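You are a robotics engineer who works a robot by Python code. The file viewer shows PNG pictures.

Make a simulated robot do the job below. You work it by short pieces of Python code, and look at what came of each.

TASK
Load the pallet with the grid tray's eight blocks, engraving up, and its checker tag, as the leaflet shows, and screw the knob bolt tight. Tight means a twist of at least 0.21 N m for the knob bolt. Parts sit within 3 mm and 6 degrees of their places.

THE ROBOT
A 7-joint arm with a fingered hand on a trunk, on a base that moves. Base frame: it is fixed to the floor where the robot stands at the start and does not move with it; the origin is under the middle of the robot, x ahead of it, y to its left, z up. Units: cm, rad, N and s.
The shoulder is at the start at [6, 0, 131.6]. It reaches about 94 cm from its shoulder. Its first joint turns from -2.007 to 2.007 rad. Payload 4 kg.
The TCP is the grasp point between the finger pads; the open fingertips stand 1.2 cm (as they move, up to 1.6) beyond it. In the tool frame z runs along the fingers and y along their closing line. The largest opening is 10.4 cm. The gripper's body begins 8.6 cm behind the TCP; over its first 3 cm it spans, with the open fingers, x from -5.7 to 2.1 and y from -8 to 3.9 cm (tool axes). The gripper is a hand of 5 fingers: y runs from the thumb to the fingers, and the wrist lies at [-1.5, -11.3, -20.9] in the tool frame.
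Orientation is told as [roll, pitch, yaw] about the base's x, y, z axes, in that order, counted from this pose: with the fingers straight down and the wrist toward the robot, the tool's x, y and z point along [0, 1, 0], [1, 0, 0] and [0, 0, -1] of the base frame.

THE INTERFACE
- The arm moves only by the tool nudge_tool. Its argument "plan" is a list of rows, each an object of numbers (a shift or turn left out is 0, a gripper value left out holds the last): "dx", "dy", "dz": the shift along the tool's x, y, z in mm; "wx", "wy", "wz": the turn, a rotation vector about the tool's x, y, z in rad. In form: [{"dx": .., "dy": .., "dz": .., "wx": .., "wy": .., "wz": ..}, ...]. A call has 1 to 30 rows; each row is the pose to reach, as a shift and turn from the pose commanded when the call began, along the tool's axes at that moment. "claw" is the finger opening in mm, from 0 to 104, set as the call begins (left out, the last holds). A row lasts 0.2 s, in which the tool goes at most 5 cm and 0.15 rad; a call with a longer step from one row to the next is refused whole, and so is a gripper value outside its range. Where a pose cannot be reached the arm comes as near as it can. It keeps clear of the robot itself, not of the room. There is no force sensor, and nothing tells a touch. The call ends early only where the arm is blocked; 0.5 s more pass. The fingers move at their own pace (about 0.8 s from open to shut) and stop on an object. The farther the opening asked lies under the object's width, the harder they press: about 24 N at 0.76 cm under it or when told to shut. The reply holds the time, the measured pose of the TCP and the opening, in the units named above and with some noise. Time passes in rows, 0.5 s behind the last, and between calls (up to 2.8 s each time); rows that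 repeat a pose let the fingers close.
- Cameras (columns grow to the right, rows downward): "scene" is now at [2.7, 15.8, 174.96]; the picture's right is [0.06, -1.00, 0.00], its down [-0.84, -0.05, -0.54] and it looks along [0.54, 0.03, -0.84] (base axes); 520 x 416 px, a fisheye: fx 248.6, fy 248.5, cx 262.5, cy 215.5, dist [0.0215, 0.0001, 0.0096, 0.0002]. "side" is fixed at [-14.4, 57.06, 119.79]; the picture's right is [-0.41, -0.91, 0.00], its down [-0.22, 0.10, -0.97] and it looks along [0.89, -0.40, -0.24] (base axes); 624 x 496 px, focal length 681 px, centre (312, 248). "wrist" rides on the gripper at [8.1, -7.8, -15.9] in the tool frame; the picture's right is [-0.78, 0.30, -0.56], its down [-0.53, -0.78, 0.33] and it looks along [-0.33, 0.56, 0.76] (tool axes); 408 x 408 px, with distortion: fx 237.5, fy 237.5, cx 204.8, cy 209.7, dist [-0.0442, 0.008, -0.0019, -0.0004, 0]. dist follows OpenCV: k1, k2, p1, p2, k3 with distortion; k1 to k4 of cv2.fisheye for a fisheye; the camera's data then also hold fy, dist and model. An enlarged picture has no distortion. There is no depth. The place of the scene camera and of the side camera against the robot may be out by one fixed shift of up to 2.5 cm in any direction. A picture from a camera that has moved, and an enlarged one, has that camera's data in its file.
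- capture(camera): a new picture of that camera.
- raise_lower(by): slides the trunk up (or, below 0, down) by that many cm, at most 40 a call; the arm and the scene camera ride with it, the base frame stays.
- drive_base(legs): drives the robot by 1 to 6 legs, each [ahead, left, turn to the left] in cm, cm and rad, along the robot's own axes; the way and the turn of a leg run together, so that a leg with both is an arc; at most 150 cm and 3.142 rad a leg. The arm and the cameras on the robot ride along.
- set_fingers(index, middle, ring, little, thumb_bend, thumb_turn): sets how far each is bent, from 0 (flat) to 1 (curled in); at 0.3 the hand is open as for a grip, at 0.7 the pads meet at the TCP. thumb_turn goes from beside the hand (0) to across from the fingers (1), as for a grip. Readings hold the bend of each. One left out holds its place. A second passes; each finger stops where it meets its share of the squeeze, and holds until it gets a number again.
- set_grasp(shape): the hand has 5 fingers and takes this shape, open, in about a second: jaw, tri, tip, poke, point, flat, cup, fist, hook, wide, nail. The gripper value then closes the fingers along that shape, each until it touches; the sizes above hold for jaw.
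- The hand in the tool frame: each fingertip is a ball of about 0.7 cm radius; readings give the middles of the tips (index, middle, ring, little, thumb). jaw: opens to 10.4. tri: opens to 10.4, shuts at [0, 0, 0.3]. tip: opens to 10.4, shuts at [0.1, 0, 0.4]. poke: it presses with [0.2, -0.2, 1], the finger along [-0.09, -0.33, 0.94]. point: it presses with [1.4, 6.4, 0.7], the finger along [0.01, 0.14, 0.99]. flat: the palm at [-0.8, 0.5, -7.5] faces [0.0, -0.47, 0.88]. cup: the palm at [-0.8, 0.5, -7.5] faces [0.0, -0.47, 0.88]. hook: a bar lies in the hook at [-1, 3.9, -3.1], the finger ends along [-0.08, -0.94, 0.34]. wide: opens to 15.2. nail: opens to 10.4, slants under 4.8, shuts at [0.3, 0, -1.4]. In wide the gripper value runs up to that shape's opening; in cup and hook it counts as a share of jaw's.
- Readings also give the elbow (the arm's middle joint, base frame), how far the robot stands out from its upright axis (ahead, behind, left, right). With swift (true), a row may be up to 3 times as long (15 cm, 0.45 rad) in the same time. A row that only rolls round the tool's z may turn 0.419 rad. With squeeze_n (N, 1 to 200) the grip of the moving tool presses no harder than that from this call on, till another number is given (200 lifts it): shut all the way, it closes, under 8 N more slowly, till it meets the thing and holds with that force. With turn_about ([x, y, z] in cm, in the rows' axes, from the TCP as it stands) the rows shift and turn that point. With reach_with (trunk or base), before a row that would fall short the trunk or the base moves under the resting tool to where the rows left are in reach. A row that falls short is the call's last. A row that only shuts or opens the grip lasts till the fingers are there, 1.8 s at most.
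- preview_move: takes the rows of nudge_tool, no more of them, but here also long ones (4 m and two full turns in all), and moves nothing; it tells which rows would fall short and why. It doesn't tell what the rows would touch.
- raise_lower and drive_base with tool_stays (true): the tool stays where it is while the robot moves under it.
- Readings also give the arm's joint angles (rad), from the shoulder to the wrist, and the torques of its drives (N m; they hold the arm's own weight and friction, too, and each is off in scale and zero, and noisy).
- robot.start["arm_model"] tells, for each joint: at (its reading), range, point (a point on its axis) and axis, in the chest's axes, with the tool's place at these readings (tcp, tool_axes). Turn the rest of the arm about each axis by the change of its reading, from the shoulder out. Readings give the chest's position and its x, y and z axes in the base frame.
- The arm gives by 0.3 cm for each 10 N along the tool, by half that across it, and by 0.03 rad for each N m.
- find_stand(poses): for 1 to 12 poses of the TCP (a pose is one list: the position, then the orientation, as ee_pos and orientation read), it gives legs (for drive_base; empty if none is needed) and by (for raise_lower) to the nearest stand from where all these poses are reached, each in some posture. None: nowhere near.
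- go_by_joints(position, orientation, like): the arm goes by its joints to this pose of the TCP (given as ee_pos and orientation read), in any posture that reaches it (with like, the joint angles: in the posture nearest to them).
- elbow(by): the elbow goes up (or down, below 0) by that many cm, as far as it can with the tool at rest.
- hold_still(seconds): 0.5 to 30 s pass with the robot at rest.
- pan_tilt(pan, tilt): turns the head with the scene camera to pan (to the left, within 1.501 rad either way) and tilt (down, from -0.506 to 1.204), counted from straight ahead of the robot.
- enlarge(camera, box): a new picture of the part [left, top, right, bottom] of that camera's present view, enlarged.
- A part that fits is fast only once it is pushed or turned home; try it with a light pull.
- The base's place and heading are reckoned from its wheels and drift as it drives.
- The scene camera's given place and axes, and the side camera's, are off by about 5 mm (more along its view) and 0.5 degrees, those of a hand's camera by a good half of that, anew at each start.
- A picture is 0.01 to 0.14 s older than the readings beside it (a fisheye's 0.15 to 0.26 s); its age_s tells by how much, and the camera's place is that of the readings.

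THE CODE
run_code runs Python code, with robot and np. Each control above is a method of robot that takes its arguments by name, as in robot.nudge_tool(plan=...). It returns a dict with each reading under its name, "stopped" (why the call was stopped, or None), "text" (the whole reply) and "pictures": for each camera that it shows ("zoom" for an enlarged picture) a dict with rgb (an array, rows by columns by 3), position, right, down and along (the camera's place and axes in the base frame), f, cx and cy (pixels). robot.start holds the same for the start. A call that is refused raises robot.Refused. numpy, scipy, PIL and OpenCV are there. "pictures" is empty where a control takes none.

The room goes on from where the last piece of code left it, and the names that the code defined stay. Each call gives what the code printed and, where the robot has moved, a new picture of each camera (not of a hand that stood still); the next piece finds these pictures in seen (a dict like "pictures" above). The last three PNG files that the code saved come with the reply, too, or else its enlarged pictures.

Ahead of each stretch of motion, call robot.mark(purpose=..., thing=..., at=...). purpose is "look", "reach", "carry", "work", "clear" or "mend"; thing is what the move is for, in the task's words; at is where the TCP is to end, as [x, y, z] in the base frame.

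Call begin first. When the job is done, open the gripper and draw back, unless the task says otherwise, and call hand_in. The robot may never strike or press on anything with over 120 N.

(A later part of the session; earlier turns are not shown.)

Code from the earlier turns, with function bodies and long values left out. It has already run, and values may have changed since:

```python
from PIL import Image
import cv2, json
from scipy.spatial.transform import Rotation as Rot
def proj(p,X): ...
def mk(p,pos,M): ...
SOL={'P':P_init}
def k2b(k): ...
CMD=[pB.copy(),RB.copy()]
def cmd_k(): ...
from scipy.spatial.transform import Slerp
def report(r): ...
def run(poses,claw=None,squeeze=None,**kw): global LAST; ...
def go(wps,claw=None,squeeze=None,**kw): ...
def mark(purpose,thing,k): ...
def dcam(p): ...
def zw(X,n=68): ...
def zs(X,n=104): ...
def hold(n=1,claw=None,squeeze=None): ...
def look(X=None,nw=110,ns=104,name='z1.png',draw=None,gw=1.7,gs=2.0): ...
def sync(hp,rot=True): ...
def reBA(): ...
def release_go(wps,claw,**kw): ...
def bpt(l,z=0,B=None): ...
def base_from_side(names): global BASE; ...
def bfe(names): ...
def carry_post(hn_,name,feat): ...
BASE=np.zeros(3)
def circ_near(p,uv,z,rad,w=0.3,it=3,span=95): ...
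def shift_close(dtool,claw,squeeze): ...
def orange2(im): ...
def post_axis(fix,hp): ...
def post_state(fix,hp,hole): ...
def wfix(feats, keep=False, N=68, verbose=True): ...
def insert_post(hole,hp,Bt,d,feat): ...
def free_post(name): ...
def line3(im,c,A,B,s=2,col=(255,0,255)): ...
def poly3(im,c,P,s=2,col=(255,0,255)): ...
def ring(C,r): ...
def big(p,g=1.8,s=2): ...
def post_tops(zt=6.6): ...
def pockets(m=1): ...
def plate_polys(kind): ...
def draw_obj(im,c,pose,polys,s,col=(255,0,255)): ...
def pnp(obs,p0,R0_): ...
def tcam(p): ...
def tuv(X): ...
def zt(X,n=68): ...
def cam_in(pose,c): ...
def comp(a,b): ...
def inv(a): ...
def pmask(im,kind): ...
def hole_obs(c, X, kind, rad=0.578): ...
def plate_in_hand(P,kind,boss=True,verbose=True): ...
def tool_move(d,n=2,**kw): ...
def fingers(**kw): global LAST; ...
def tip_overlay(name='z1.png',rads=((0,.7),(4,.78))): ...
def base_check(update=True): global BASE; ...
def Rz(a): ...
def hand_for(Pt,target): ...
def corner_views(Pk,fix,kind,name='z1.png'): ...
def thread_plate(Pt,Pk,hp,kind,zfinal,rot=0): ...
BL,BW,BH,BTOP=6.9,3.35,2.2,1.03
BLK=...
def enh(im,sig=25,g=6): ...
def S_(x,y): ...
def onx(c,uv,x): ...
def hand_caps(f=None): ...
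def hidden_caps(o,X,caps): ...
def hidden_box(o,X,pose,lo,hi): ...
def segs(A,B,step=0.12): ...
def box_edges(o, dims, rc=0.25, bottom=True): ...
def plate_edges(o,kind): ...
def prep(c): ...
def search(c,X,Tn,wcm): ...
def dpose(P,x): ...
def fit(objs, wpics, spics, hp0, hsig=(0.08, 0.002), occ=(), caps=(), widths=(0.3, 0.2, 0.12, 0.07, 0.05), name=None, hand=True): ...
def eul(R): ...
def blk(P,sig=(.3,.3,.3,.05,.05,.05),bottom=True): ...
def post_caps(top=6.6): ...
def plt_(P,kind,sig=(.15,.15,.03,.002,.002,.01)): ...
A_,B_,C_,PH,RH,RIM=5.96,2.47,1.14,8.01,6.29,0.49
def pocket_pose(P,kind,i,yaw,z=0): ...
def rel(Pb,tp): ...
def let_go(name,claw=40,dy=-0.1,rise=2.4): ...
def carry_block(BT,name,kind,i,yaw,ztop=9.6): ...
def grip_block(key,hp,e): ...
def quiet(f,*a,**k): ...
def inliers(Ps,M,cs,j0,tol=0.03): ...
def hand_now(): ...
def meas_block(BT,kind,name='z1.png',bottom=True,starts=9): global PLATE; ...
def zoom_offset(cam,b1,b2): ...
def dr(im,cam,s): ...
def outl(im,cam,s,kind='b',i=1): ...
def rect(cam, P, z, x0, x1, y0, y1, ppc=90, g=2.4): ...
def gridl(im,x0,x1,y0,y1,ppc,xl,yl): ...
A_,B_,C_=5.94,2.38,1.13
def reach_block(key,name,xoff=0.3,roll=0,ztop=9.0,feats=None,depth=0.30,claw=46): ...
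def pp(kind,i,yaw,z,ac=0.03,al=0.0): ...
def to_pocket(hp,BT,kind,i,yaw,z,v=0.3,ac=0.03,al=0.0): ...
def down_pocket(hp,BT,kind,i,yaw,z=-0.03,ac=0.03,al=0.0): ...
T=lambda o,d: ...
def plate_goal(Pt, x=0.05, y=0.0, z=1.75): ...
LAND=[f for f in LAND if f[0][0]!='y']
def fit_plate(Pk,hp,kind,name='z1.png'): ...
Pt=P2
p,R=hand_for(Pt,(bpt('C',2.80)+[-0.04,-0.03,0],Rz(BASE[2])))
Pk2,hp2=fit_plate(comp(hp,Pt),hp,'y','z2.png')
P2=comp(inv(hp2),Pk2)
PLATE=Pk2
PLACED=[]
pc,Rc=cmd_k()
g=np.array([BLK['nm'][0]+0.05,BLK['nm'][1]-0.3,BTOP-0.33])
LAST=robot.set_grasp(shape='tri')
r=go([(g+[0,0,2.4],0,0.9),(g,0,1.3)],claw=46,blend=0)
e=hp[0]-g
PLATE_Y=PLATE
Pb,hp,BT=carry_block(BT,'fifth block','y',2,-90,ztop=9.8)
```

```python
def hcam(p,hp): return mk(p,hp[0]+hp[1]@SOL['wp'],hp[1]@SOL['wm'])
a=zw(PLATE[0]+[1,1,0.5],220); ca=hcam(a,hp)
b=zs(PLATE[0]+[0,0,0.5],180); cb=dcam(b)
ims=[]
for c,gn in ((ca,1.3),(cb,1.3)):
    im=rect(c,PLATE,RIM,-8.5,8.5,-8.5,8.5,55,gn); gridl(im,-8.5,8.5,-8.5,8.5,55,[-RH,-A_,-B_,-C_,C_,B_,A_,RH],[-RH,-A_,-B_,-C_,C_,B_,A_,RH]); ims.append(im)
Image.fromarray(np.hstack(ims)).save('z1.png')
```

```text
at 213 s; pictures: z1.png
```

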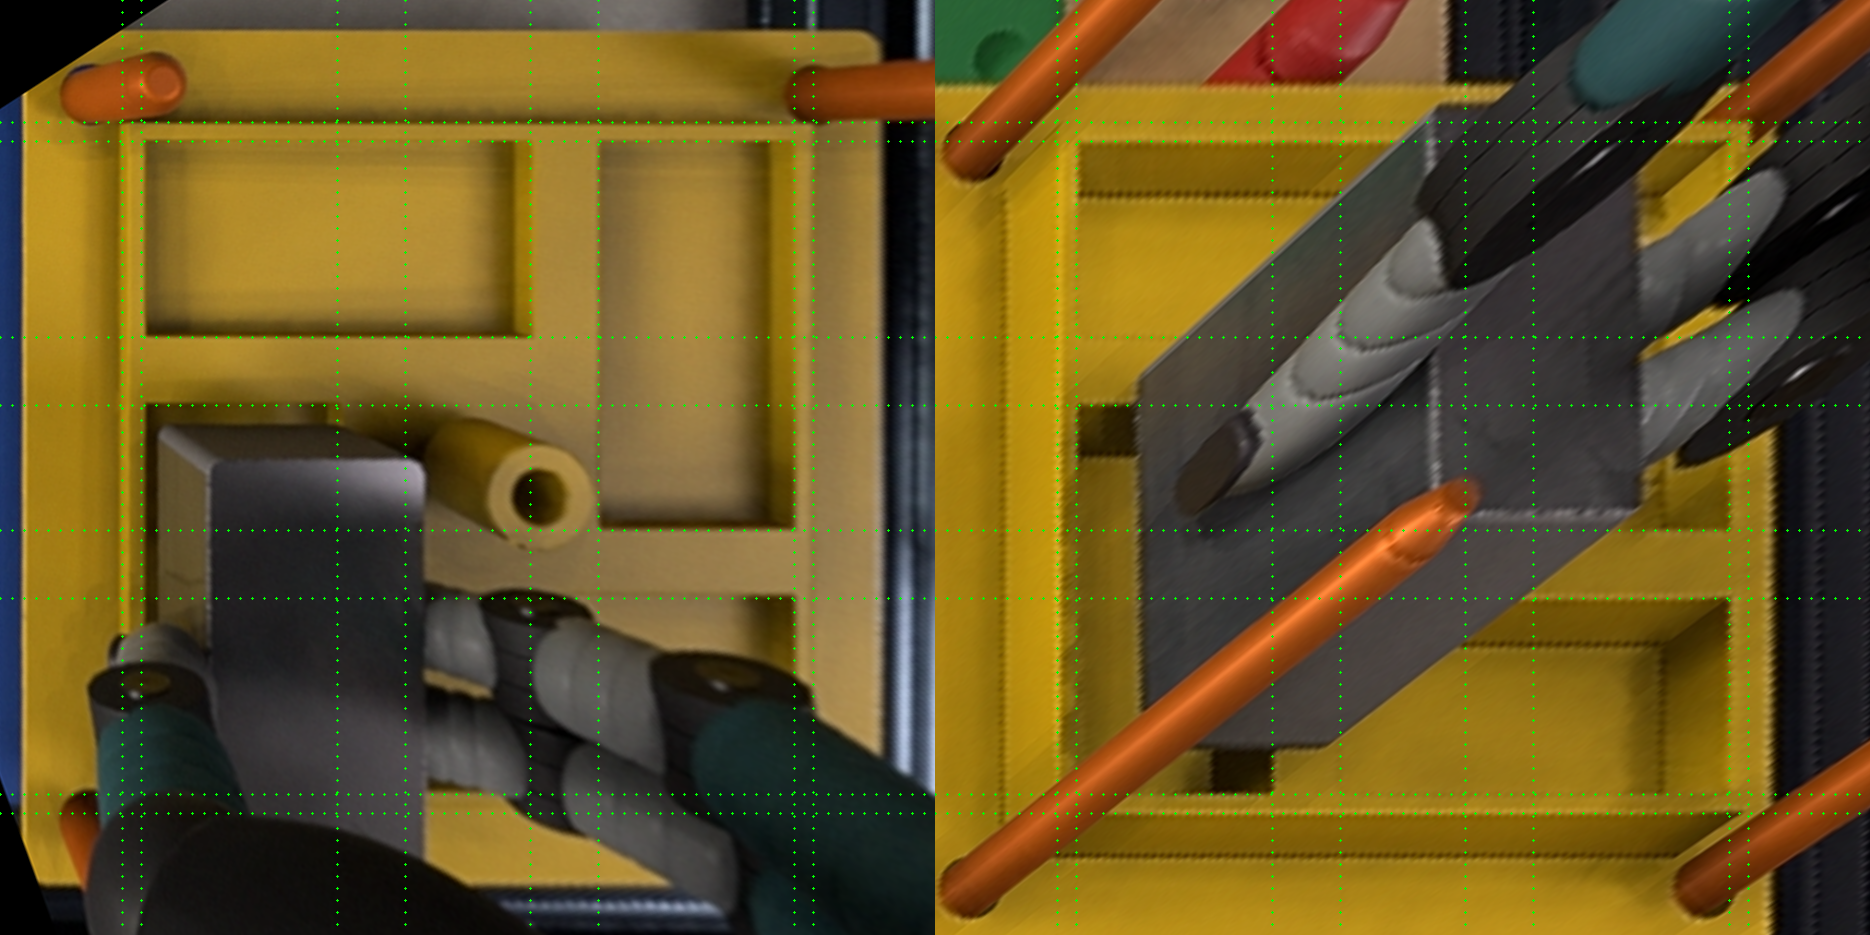

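```python
def pocket_obj(kind,i,sig):
    q=pockets(1 if kind=='b' else -1)[i]; cen=np.mean(q,0); E=[]
    for k in range(4):
        A,B=np.array(q[k]),np.array(q[(k+1)%4]); d=(B-A)/np.linalg.norm(B-A)
        E.append(segs((*(A+.1*d),RIM),(*(B-.1*d),RIM),.1))
    EE=(np.vstack([e[0] for e in E]),np.vstack([e[1] for e in E]))
    return dict(pose=PLATE,sig=np.array(sig,float),edges=lambda o:EE)
def meas2(BT,kind,i,yaw,bottom=True,starts=6,name='z1.png'):
    global PLATE
    P0=PLATE; Pb,hp1,BT1=quiet(meas_block,BT,kind,bottom=bottom,starts=starts); drift=PLATE[0]-P0[0]
    PLATE=(np.r_[0.5*(PLATE[0]+P0[0])[:2],P0[0][2]],Slerp([0,1],Rot.from_matrix([P0[1],PLATE[1]]))(0.4).as_matrix())
    print('plate',PLATE[0],'fit wanted',drift); rel(Pb,pocket_pose(PLATE,kind,i,yaw))
    w1_=zw(Pb[0]+[0,0,0.8],125); s1_=zs(Pb[0]+[0,0,0.8],90)
    occ=[(P,(-1.75,-3.5,0),(1.75,3.5,2.25)) for P in PLACED]; bx=[(Pb,(-1.74,-3.5,-.03),(1.74,3.5,2.25))]
    caps=post_caps()+[(PLATE[0]+[0,0,.6],PLATE[0]+[0,0,1.3],.93)]
    Ps,_,Ms,css=quiet(fit,[pocket_obj(kind,i,(.06,.06,.005,1e-4,1e-4,.002))],[],[s1_],hp1,hsig=(.001,1e-5),occ=occ+bx,caps=caps,widths=(.12,.08))
    PL=Ps[0]; o=pocket_obj(kind,i,(1e-3,)*3+(1e-5,)*3); o['pose']=PL
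    Ps,hp2,Mw,csw=quiet(fit,[o],[w1_],[],hp1,hsig=(.1,.0005),occ=occ+bx,caps=caps,widths=(.16,.1,.06))
    print('local: side',(PL[0]-PLATE[0]).round(3),sum(len(m[2]) for m in Ms),'wrist',(hp2[0]-hp1[0]).round(3),sum(len(m[2]) for m in Mw))
    rimbox=[(PLATE,(-RH,-RH,0),(RH,RH,RIM-0.03))]
    Pn,_,M,cs=quiet(fit,[blk(Pb,(.1,.1,.1,.02,.02,.02),bottom)],[w1_],[s1_],hp2,hsig=(.002,.0001),occ=occ+rimbox,caps=caps,widths=(.12,.07,.05))
    ims=[big(c,1.7,2) for c in cs]
    for MM,PP,off,col in ((M,Pn[0],0,(0,255,0)),(Mw,PL,0,(255,0,255)),(Ms,PL,1,(255,0,255))):
        for ci,j,Xl,u,n,ppc in MM:
            pu=proj(cs[ci+off],PP[0]+Xl@PP[1].T);d=((pu-u)*n).sum(1)/ppc
            for q,dd in zip(pu,d): cv2.circle(ims[ci+off],(int(q[0]*32-8),int(q[1]*32-8)),20,col if abs(dd)<.03 else (255,0,0),-1,cv2.LINE_AA,4)
    Image.fromarray(np.hstack([ims[0],cv2.resize(ims[1],(1026,816),interpolation=cv2.INTER_AREA)])).save(name)
    q=rel(Pn[0],pocket_pose(PL,kind,i,yaw))
    Pb=comp(pocket_pose(PLATE,kind,i,yaw),q); BT2=comp(inv(hp2),Pn[0]); hp3=comp(Pb,inv(BT2))
    print('hand-cmd',(hp3[0]-cmd_k()[0]).round(2),'block in hand',BT2[0])
    return Pb,hp3,BT2
PLATE=(np.array([-0.16,-0.22,2.82]),PLATE_Y[1])
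Pb,hp,BT=meas2(BT,'y',2,-90,name='z2.png')
to_pocket(hp,BT,'y',2,-90,RIM+0.14)
Pb,hp,BT=meas2(BT,'y',2,-90)
```

```text
plate [-0.145 -0.26   2.82 ] fit wanted [ 0.031 -0.079  0.027]
  block vs pocket: across 0.081 along -0.103 height 0.964, angles [-0.73  0.35 -0.62]
local: side [ 0.075 -0.107  0.003] 100 wrist [-0.024  0.014 -0.005] 73
  block vs pocket: across -0.035 along -0.196 height 0.967, angles [-0.67  0.21 -0.51]
hand-cmd [-0.12 -0.02 -0.17] block in hand [ 0.267 -0.026  1.81 ]
t 213.8 tcp [-2.713  3.756  5.423] ypr [  0.32   0.02 -88.99] err [ 0.15 -0.07  0.17] w 2.69 stop None q [-0.67  0.98 -0.34  1.72 -0.43  0.79  2.35]
plate [-0.13  -0.287  2.82 ] fit wanted [ 0.029 -0.055  0.02 ]
  block vs pocket: across 0.103 along 0.122 height 0.633, angles [-0.29  0.28 -0.06]
local: side [ 0.056  0.184 -0.002] 90 wrist [-0.02   0.014  0.   ] 46
  block vs pocket: across 0.271 along 0.039 height 0.645, angles [-0.25  0.15  0.12]
hand-cmd [ 0.07 -0.26  0.04] block in hand [ 0.269 -0.017  1.832]
at 214 s; pictures: scene, wrist, side, z2.png, z1.png
```

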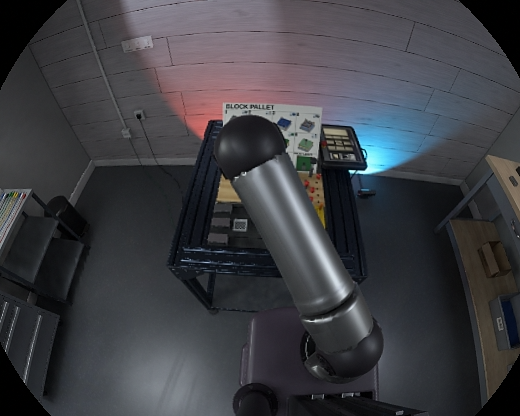

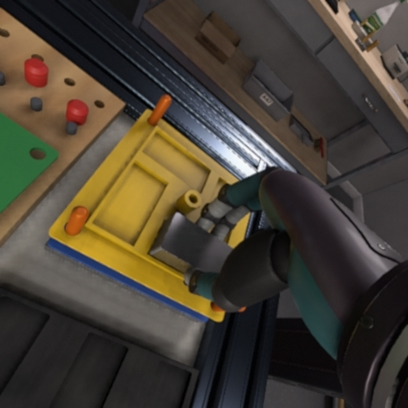

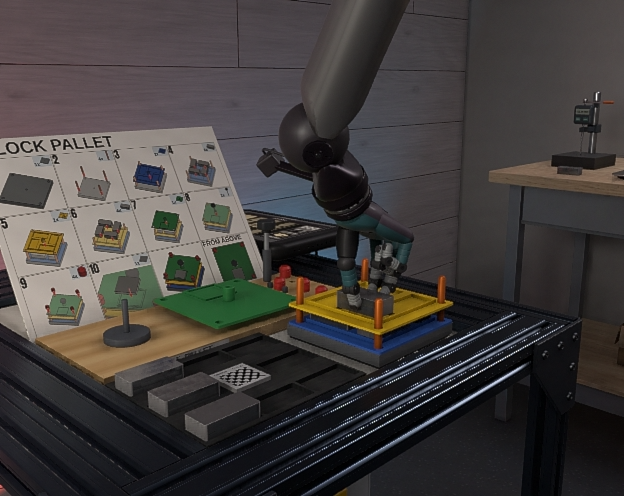

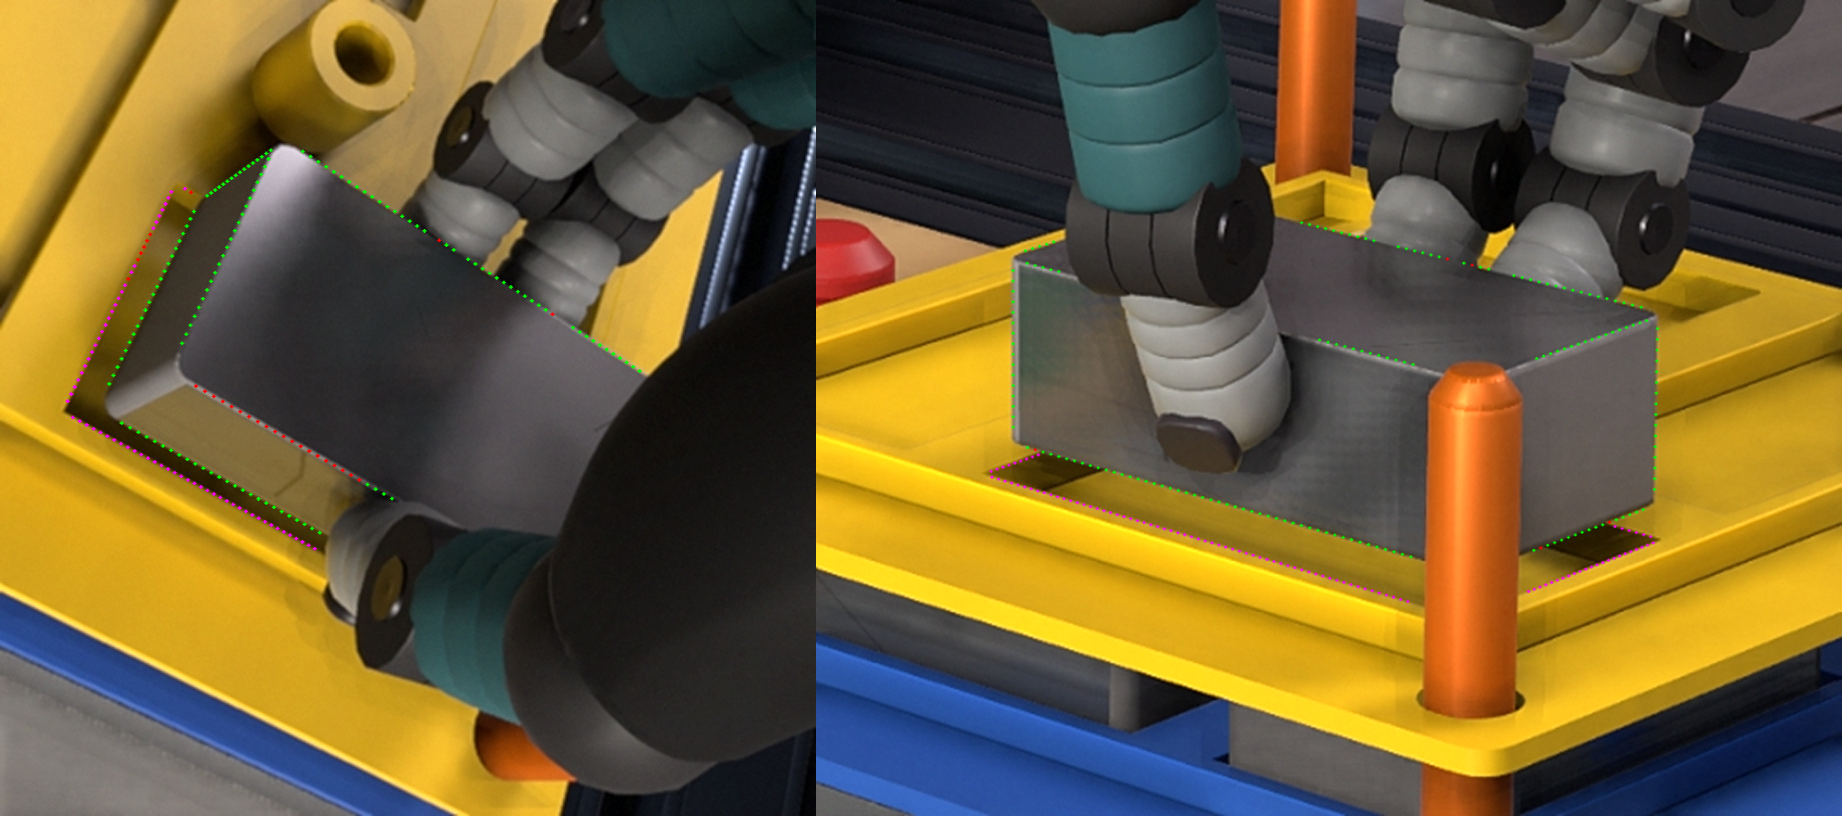

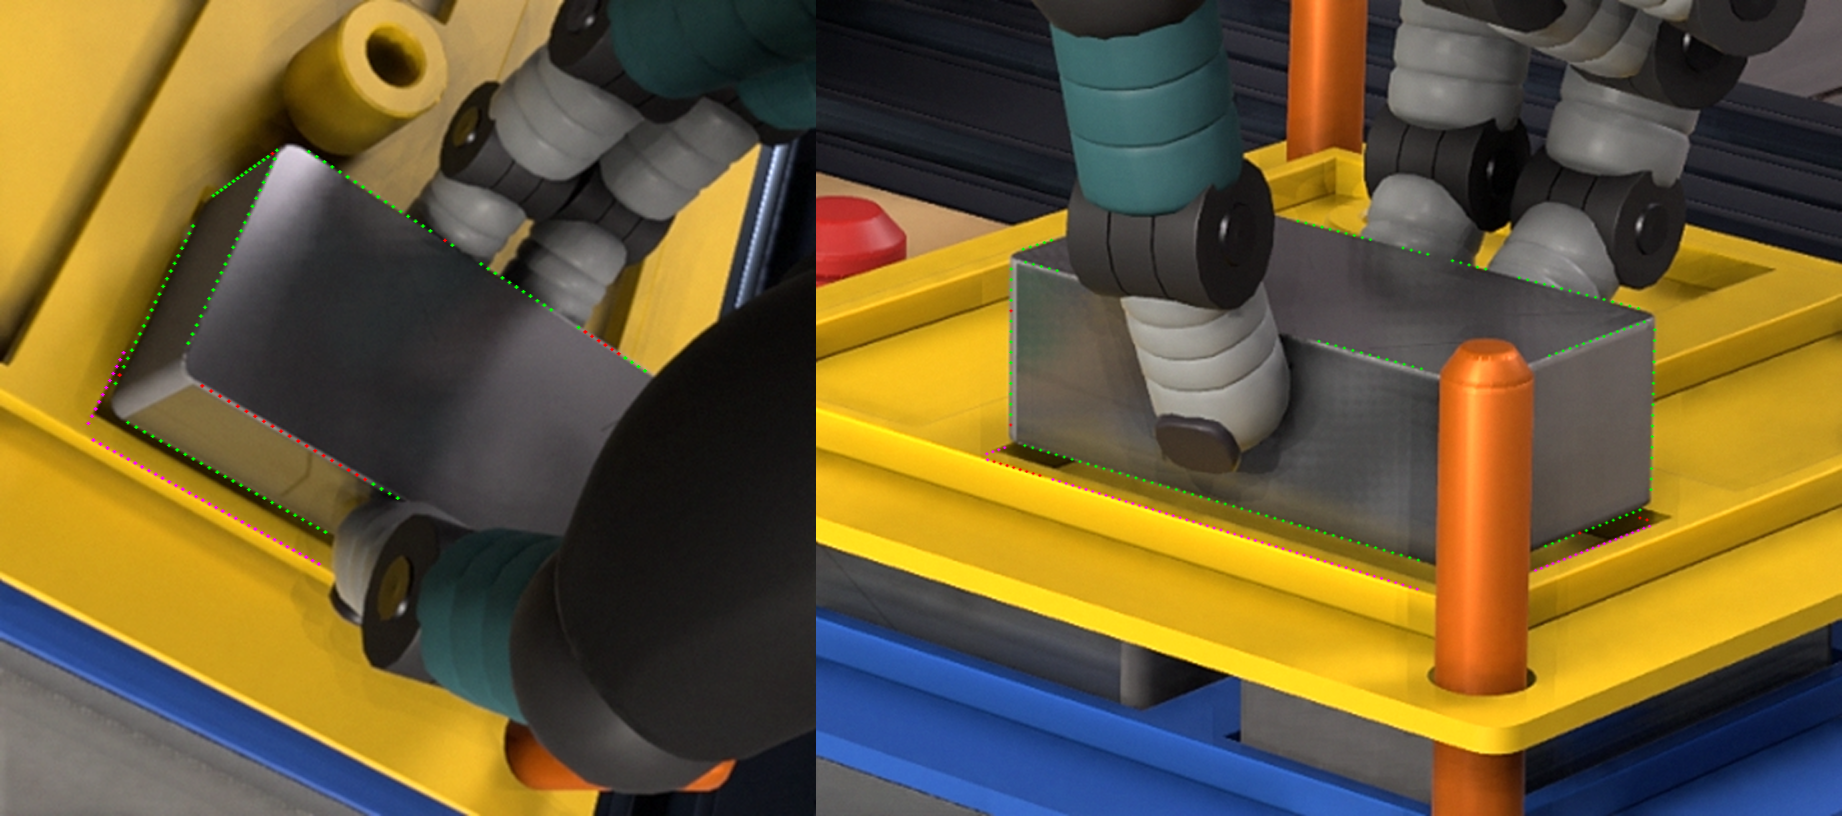

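```python
PLATE=(np.array([-0.15,-0.27,2.85]),PLATE[1])
pc,Rc=cmd_k(); d=Rc@[-0.02,0.02,0]
r=run([(k2b(pc+d-[0,0,z]),CMD[1].copy()) for z in (0.04,0.16,0.36,0.56,0.68)])
Pb,hp,BT=meas_block(BT,'y',bottom=False,starts=5); q=rel(Pb,pocket_pose(PLATE,'y',2,-90))
```

```text
t 215.2 tcp [-2.721  3.791  4.794] ypr [  0.32  -0.04 -89.05] err [ 0.16 -0.01  0.22] w 2.69 stop None q [-0.67  1.   -0.34  1.72 -0.43  0.78  2.35]
landmarks 1 scores [144, 143, 143, 142, 142]
c0 o0 n104 0.012; c0 o1 n100 0.015; c1 o0 n98 0.015; c1 o1 n489 0.017; c2 o0 n94 0.013; c2 o1 n313 0.006; c3 o0 n91 0.009; c3 o1 n441 0.010
plate [-0.149 -0.274  2.855] 0.42 hand-cmd [ 0.05 -0.09  0.05] block in hand [ 0.281 -0.033  1.818] turned [0.28 0.14 0.37]
  block vs pocket: across 0.117 along 0.037 height -0.029, angles [-0.19  0.65 -0.24]
at 215 s; pictures: scene, wrist, side, z1.png
```

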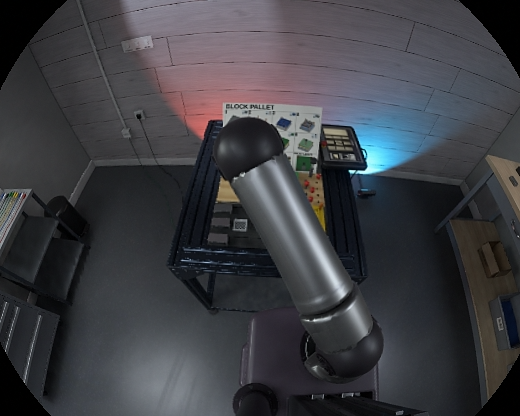

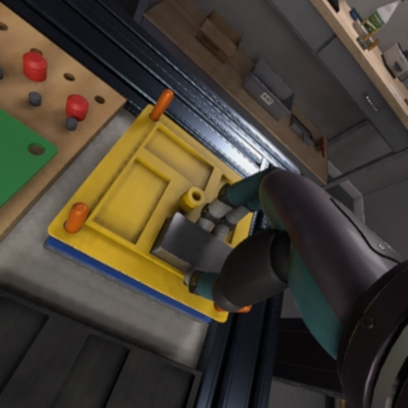

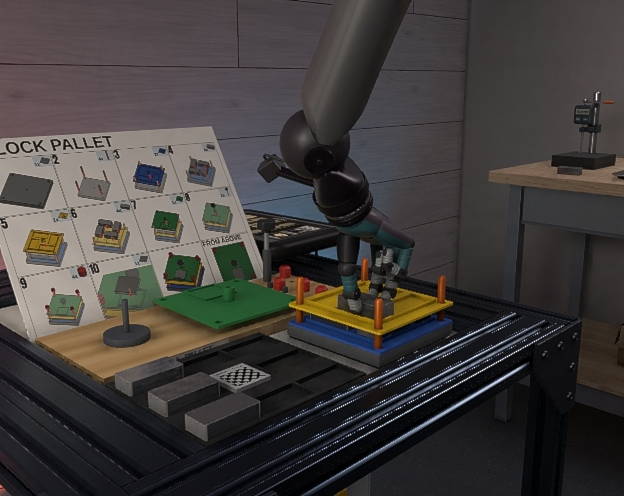

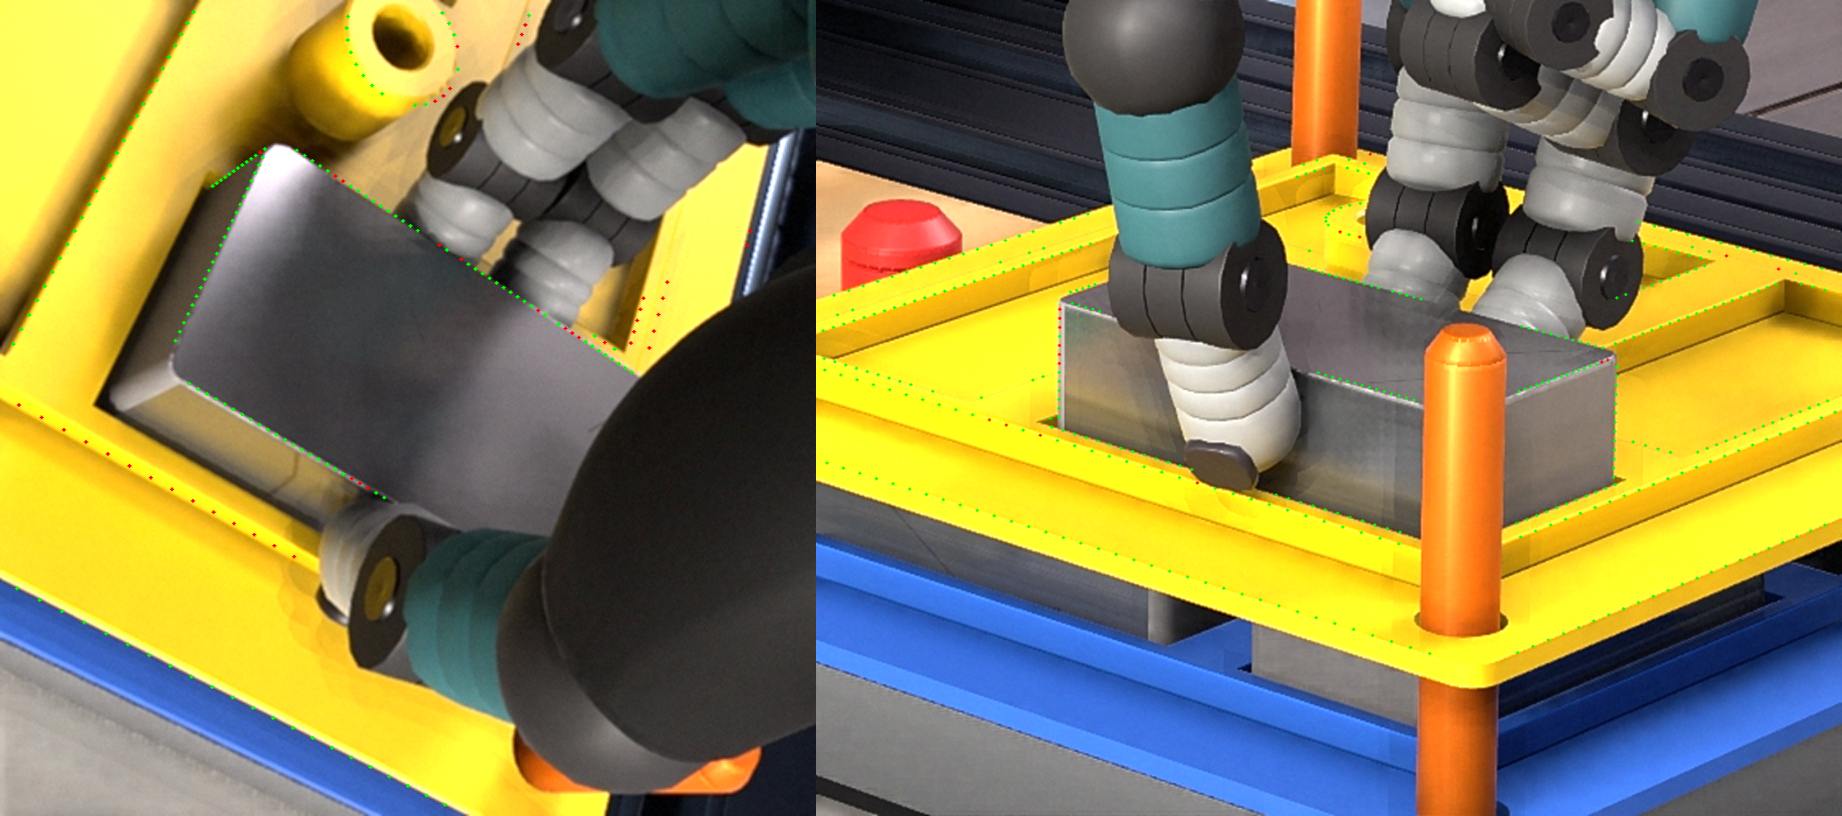

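```python
PLACED.append(pocket_pose(PLATE,'y',2,-90)); sync(hp)
let_go('fifth block',40)
hp,e,g=reach_block('nl','sixth block',xoff=-0.3,ztop=9.4,depth=0.36)
look(g,130,130)
```

```text
t 217.1 tcp [-2.698  3.878  6.984] ypr [  0.32   0.02 -89.05] err [ 0.13  0.07 -0.05] w 4.04 stop None q [-0.68  0.94 -0.35  1.74 -0.43  0.81  2.33]
t 223.7 tcp [-6.975 30.355  0.484] ypr [-0.55 -0.26 -0.18] err [ 0.08  0.13 -0.19] w 4.54 stop None q [-1.46  1.25 -0.74  1.78 -1.3  -0.08  2.57]
0 feat; hand [-6.976 30.425  0.606] [-0.28 -0.34  0.07] vs cmd [ 0.07  0.2  -0.06] dx [0. 0. 0. 0. 0. 0.] res 0.0
pick error [ 0.07  0.2  -0.06]
at 224 s; pictures: scene, wrist, side, z1.png
```

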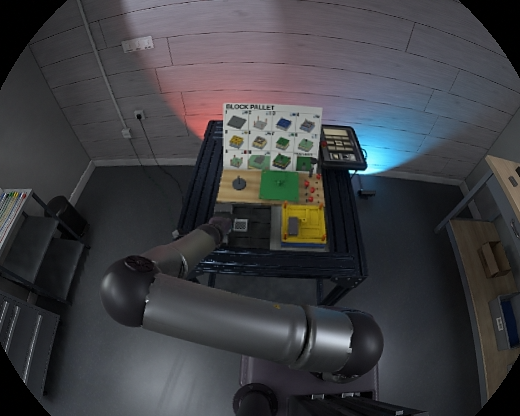

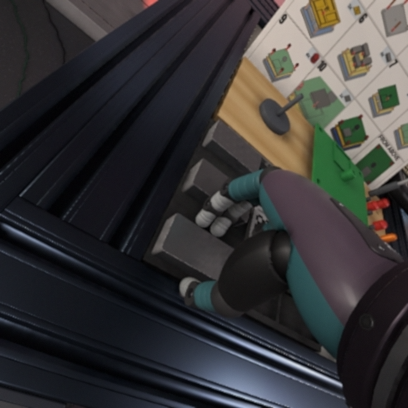

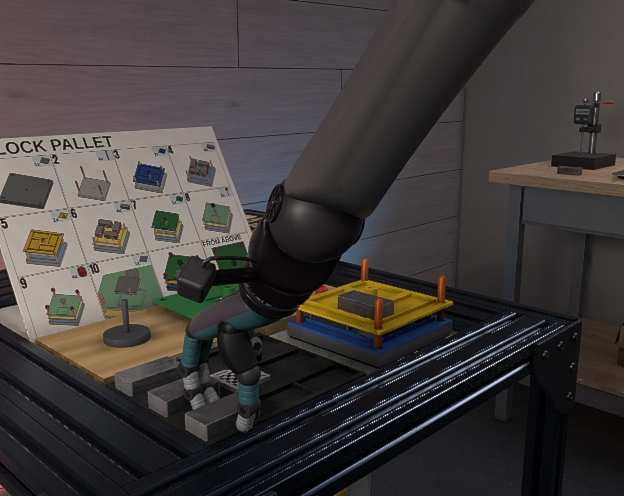

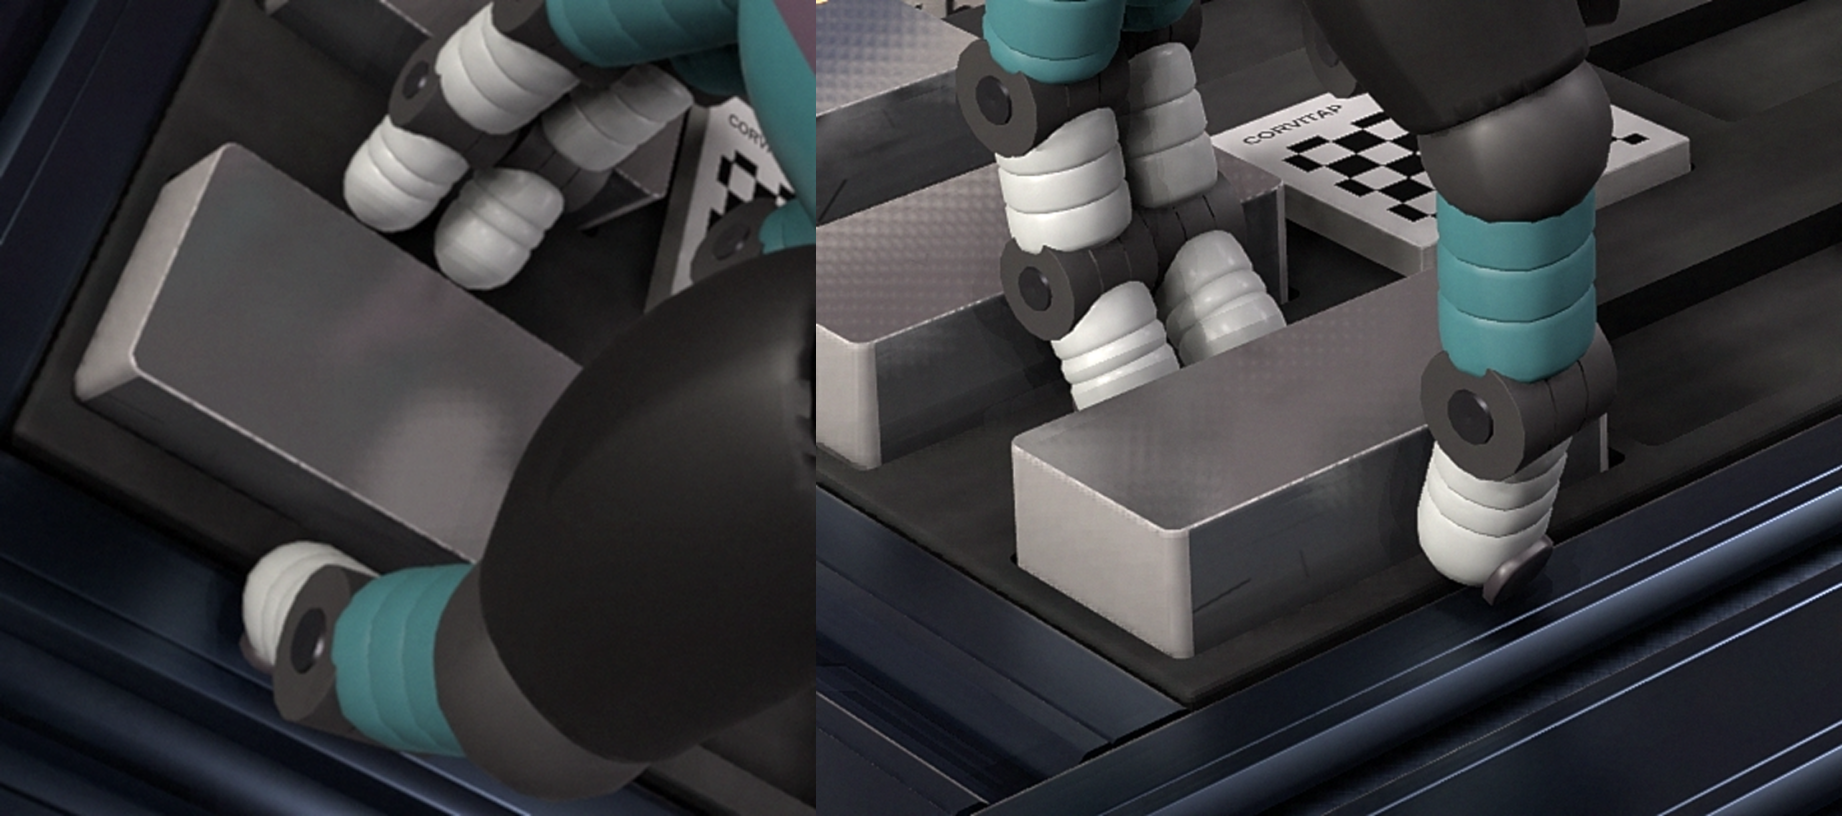

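```python
e[2]=-0.12
BT=grip_block('nl',hp,e)
Pb,hp,BT=carry_block(BT,'sixth block','y',1,0,ztop=9.8)
Pb2,hp2,BT2=meas2(BT,'y',1,0,name='z2.png')
```

```text
t 226.2 tcp [-6.948 30.227  0.594] ypr [-0.38 -0.15  0.05] err [ 0.1   0.01 -0.13] w 2.62 stop None q [-1.46  1.26 -0.75  1.79 -1.26 -0.09  2.53]
[[0.8, 1.98, 0.42], [-0.86, 1.97, 0.51]] [0.07, -2.26, 0.29]
t 230.7 tcp [-4.336 -3.081  5.832] ypr [-1.01 -0.32  0.51] err [-0.1  -0.08  0.03] w 2.61 stop None q [-0.97  1.46 -1.14  2.22 -0.67 -1.05  1.52]
[[0.8, 1.98, 0.42], [-0.86, 1.97, 0.51]] [0.07, -2.26, 0.29]
landmarks 2 scores [243, 242, 242, 233, 233, 203, 200, 200, 193]
c0 o0 n153 0.009; c0 o1 n98 0.020; c1 o0 n149 0.025; c1 o1 n401 0.031; c2 o0 n171 0.013; c2 o1 n249 0.007; c3 o0 n171 0.018; c3 o1 n469 0.011
plate [-0.123 -0.306  2.847] 0.39 hand-cmd [-0.07 -0.14 -0.01] block in hand [ 0.434 -0.093  1.891] turned [-0.22 -0.31 -0.48]
  block vs pocket: across -0.128 along -0.002 height 1.024, angles [-0.44 -0.51  0.69]
plate [-0.118 -0.32   2.847] fit wanted [ 0.01  -0.029 -0.006]
  block vs pocket: across -0.122 along -0.003 height 1.019, angles [-0.45 -0.57  0.66]
local: side [ 0.005  0.007 -0.   ] 84 wrist [-0.021 -0.048  0.002] 70
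  block vs pocket: across -0.141 along -0.051 height 1.013, angles [-0.59  0.26  0.66]
hand-cmd [-0.09 -0.2  -0.02] block in hand [ 0.438 -0.087  1.891]
at 231 s; pictures: scene, wrist, side, z1.png, z2.png
```

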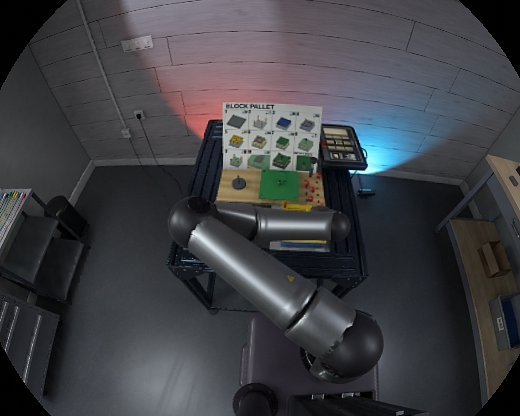

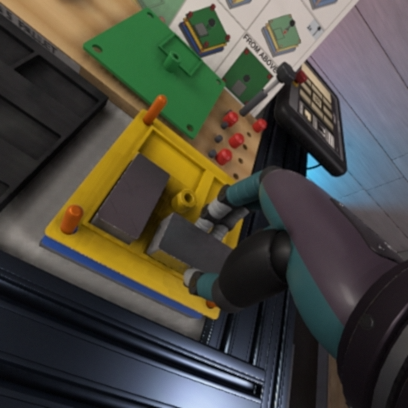

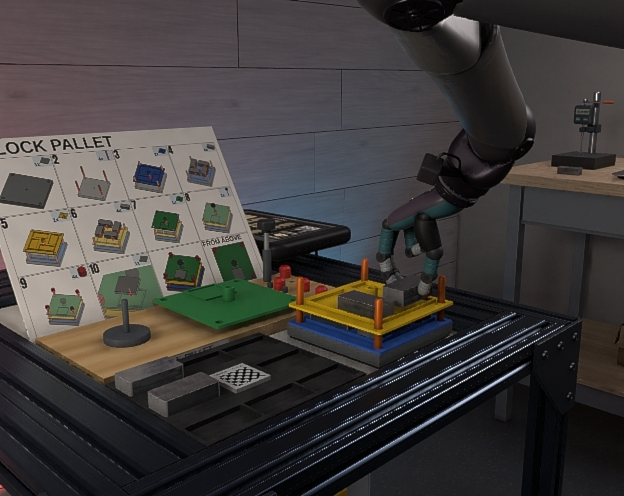

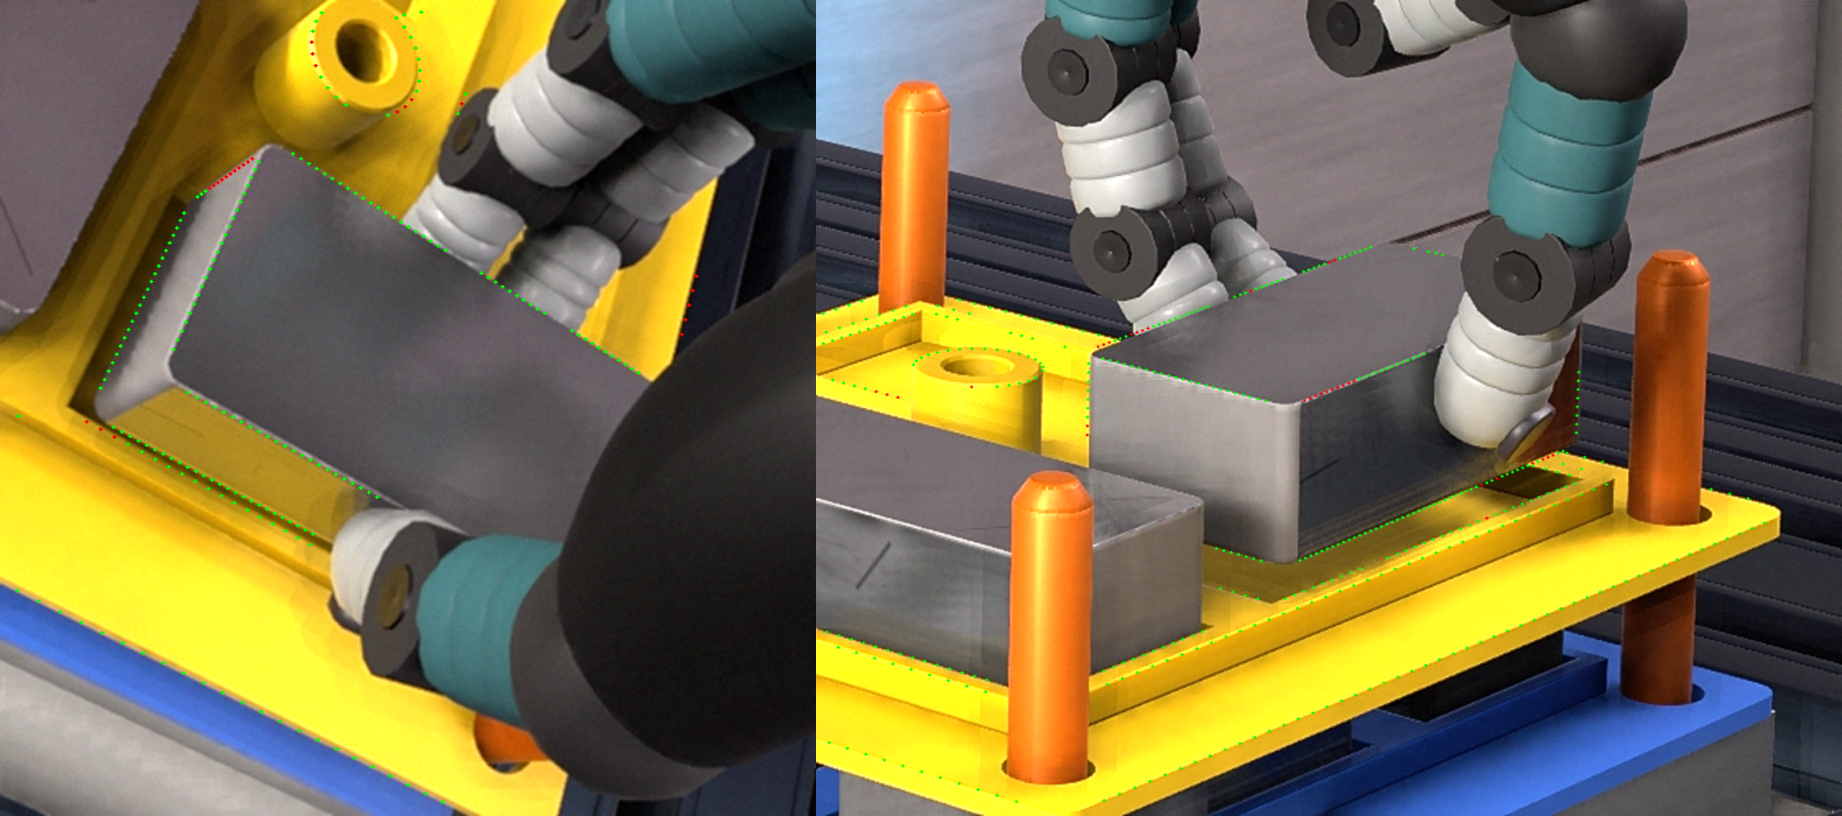

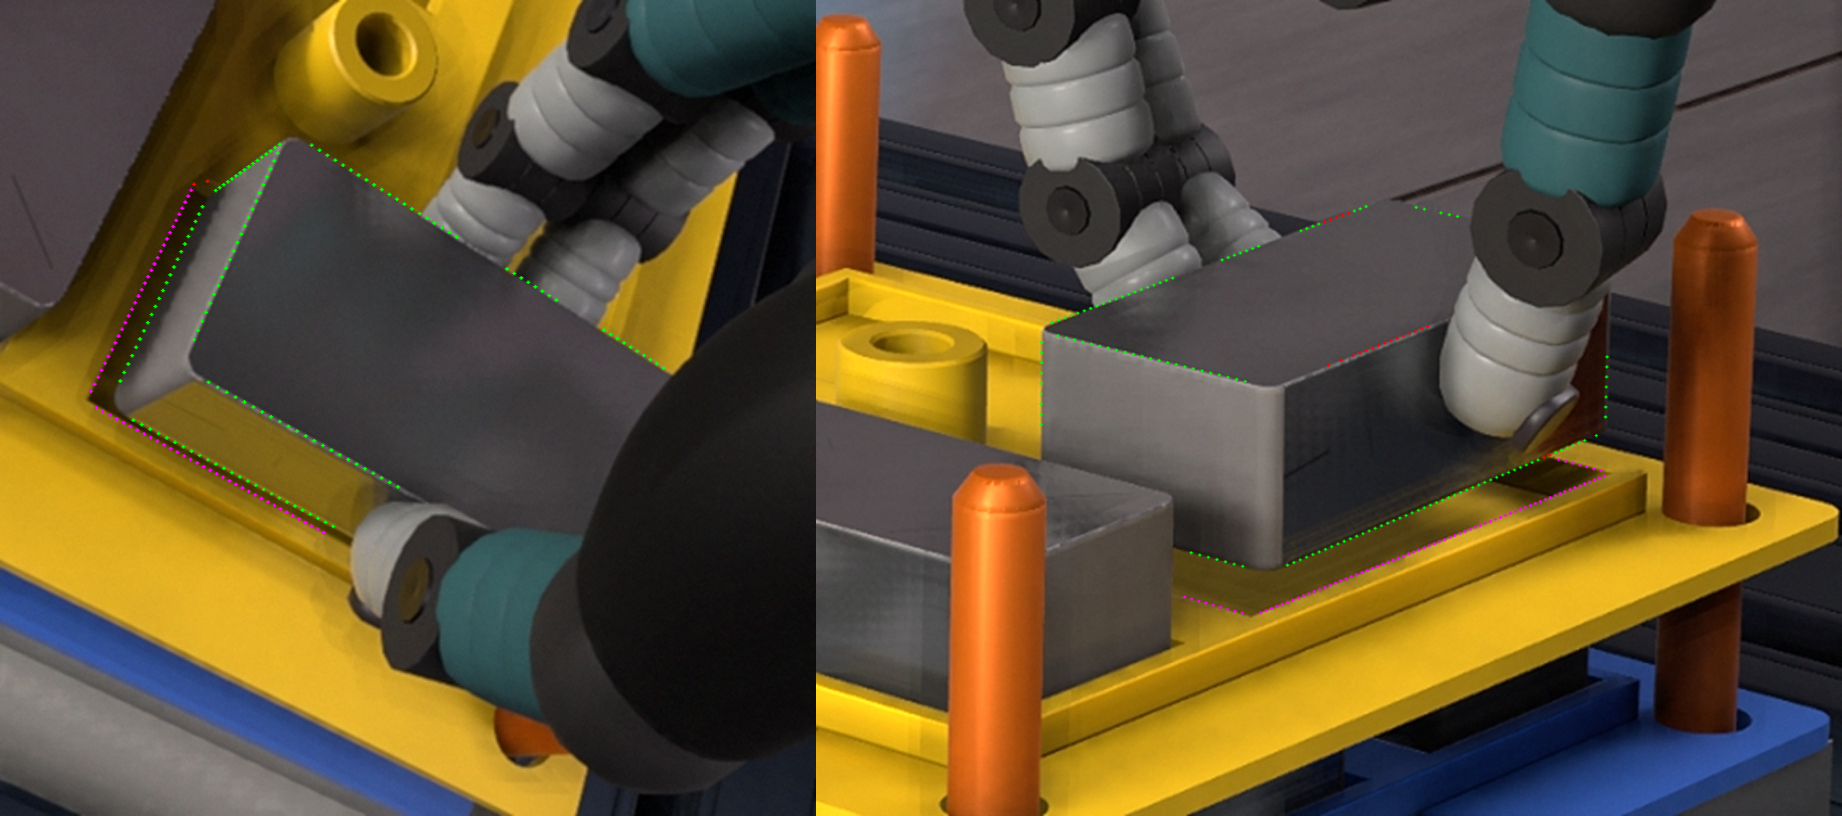

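```python
to_pocket(hp2,BT2,'y',1,0,RIM+0.16,ac=0.05)
P0=PLATE
Pb,hp,BT=meas_block(BT2,'y',starts=6); q=rel(Pb,pocket_pose(PLATE,'y',1,0))
```

```text
t 231.6 tcp [-4.1   -3.106  5.282] ypr [-0.15 -0.66 -0.35] err [ 0.05  0.07 -0.13] w 2.61 stop None q [-0.96  1.49 -1.12  2.2  -0.63 -1.06  1.54]
landmarks 2 scores [232, 232, 232, 232, 231, 216]
c0 o0 n151 0.012; c0 o1 n79 0.014; c1 o0 n150 0.024; c1 o1 n381 0.018; c2 o0 n161 0.015; c2 o1 n259 0.006; c3 o0 n141 0.021; c3 o1 n469 0.010
plate [-0.11  -0.337  2.84 ] 0.3 hand-cmd [ 0.08  0.07 -0.05] block in hand [ 0.436 -0.112  1.875] turned [0.56 0.07 0.05]
  block vs pocket: across 0.104 along 0.090 height 0.625, angles [ 0.42  0.47 -0.32]
at 232 s; pictures: scene, wrist, side, z1.png
```

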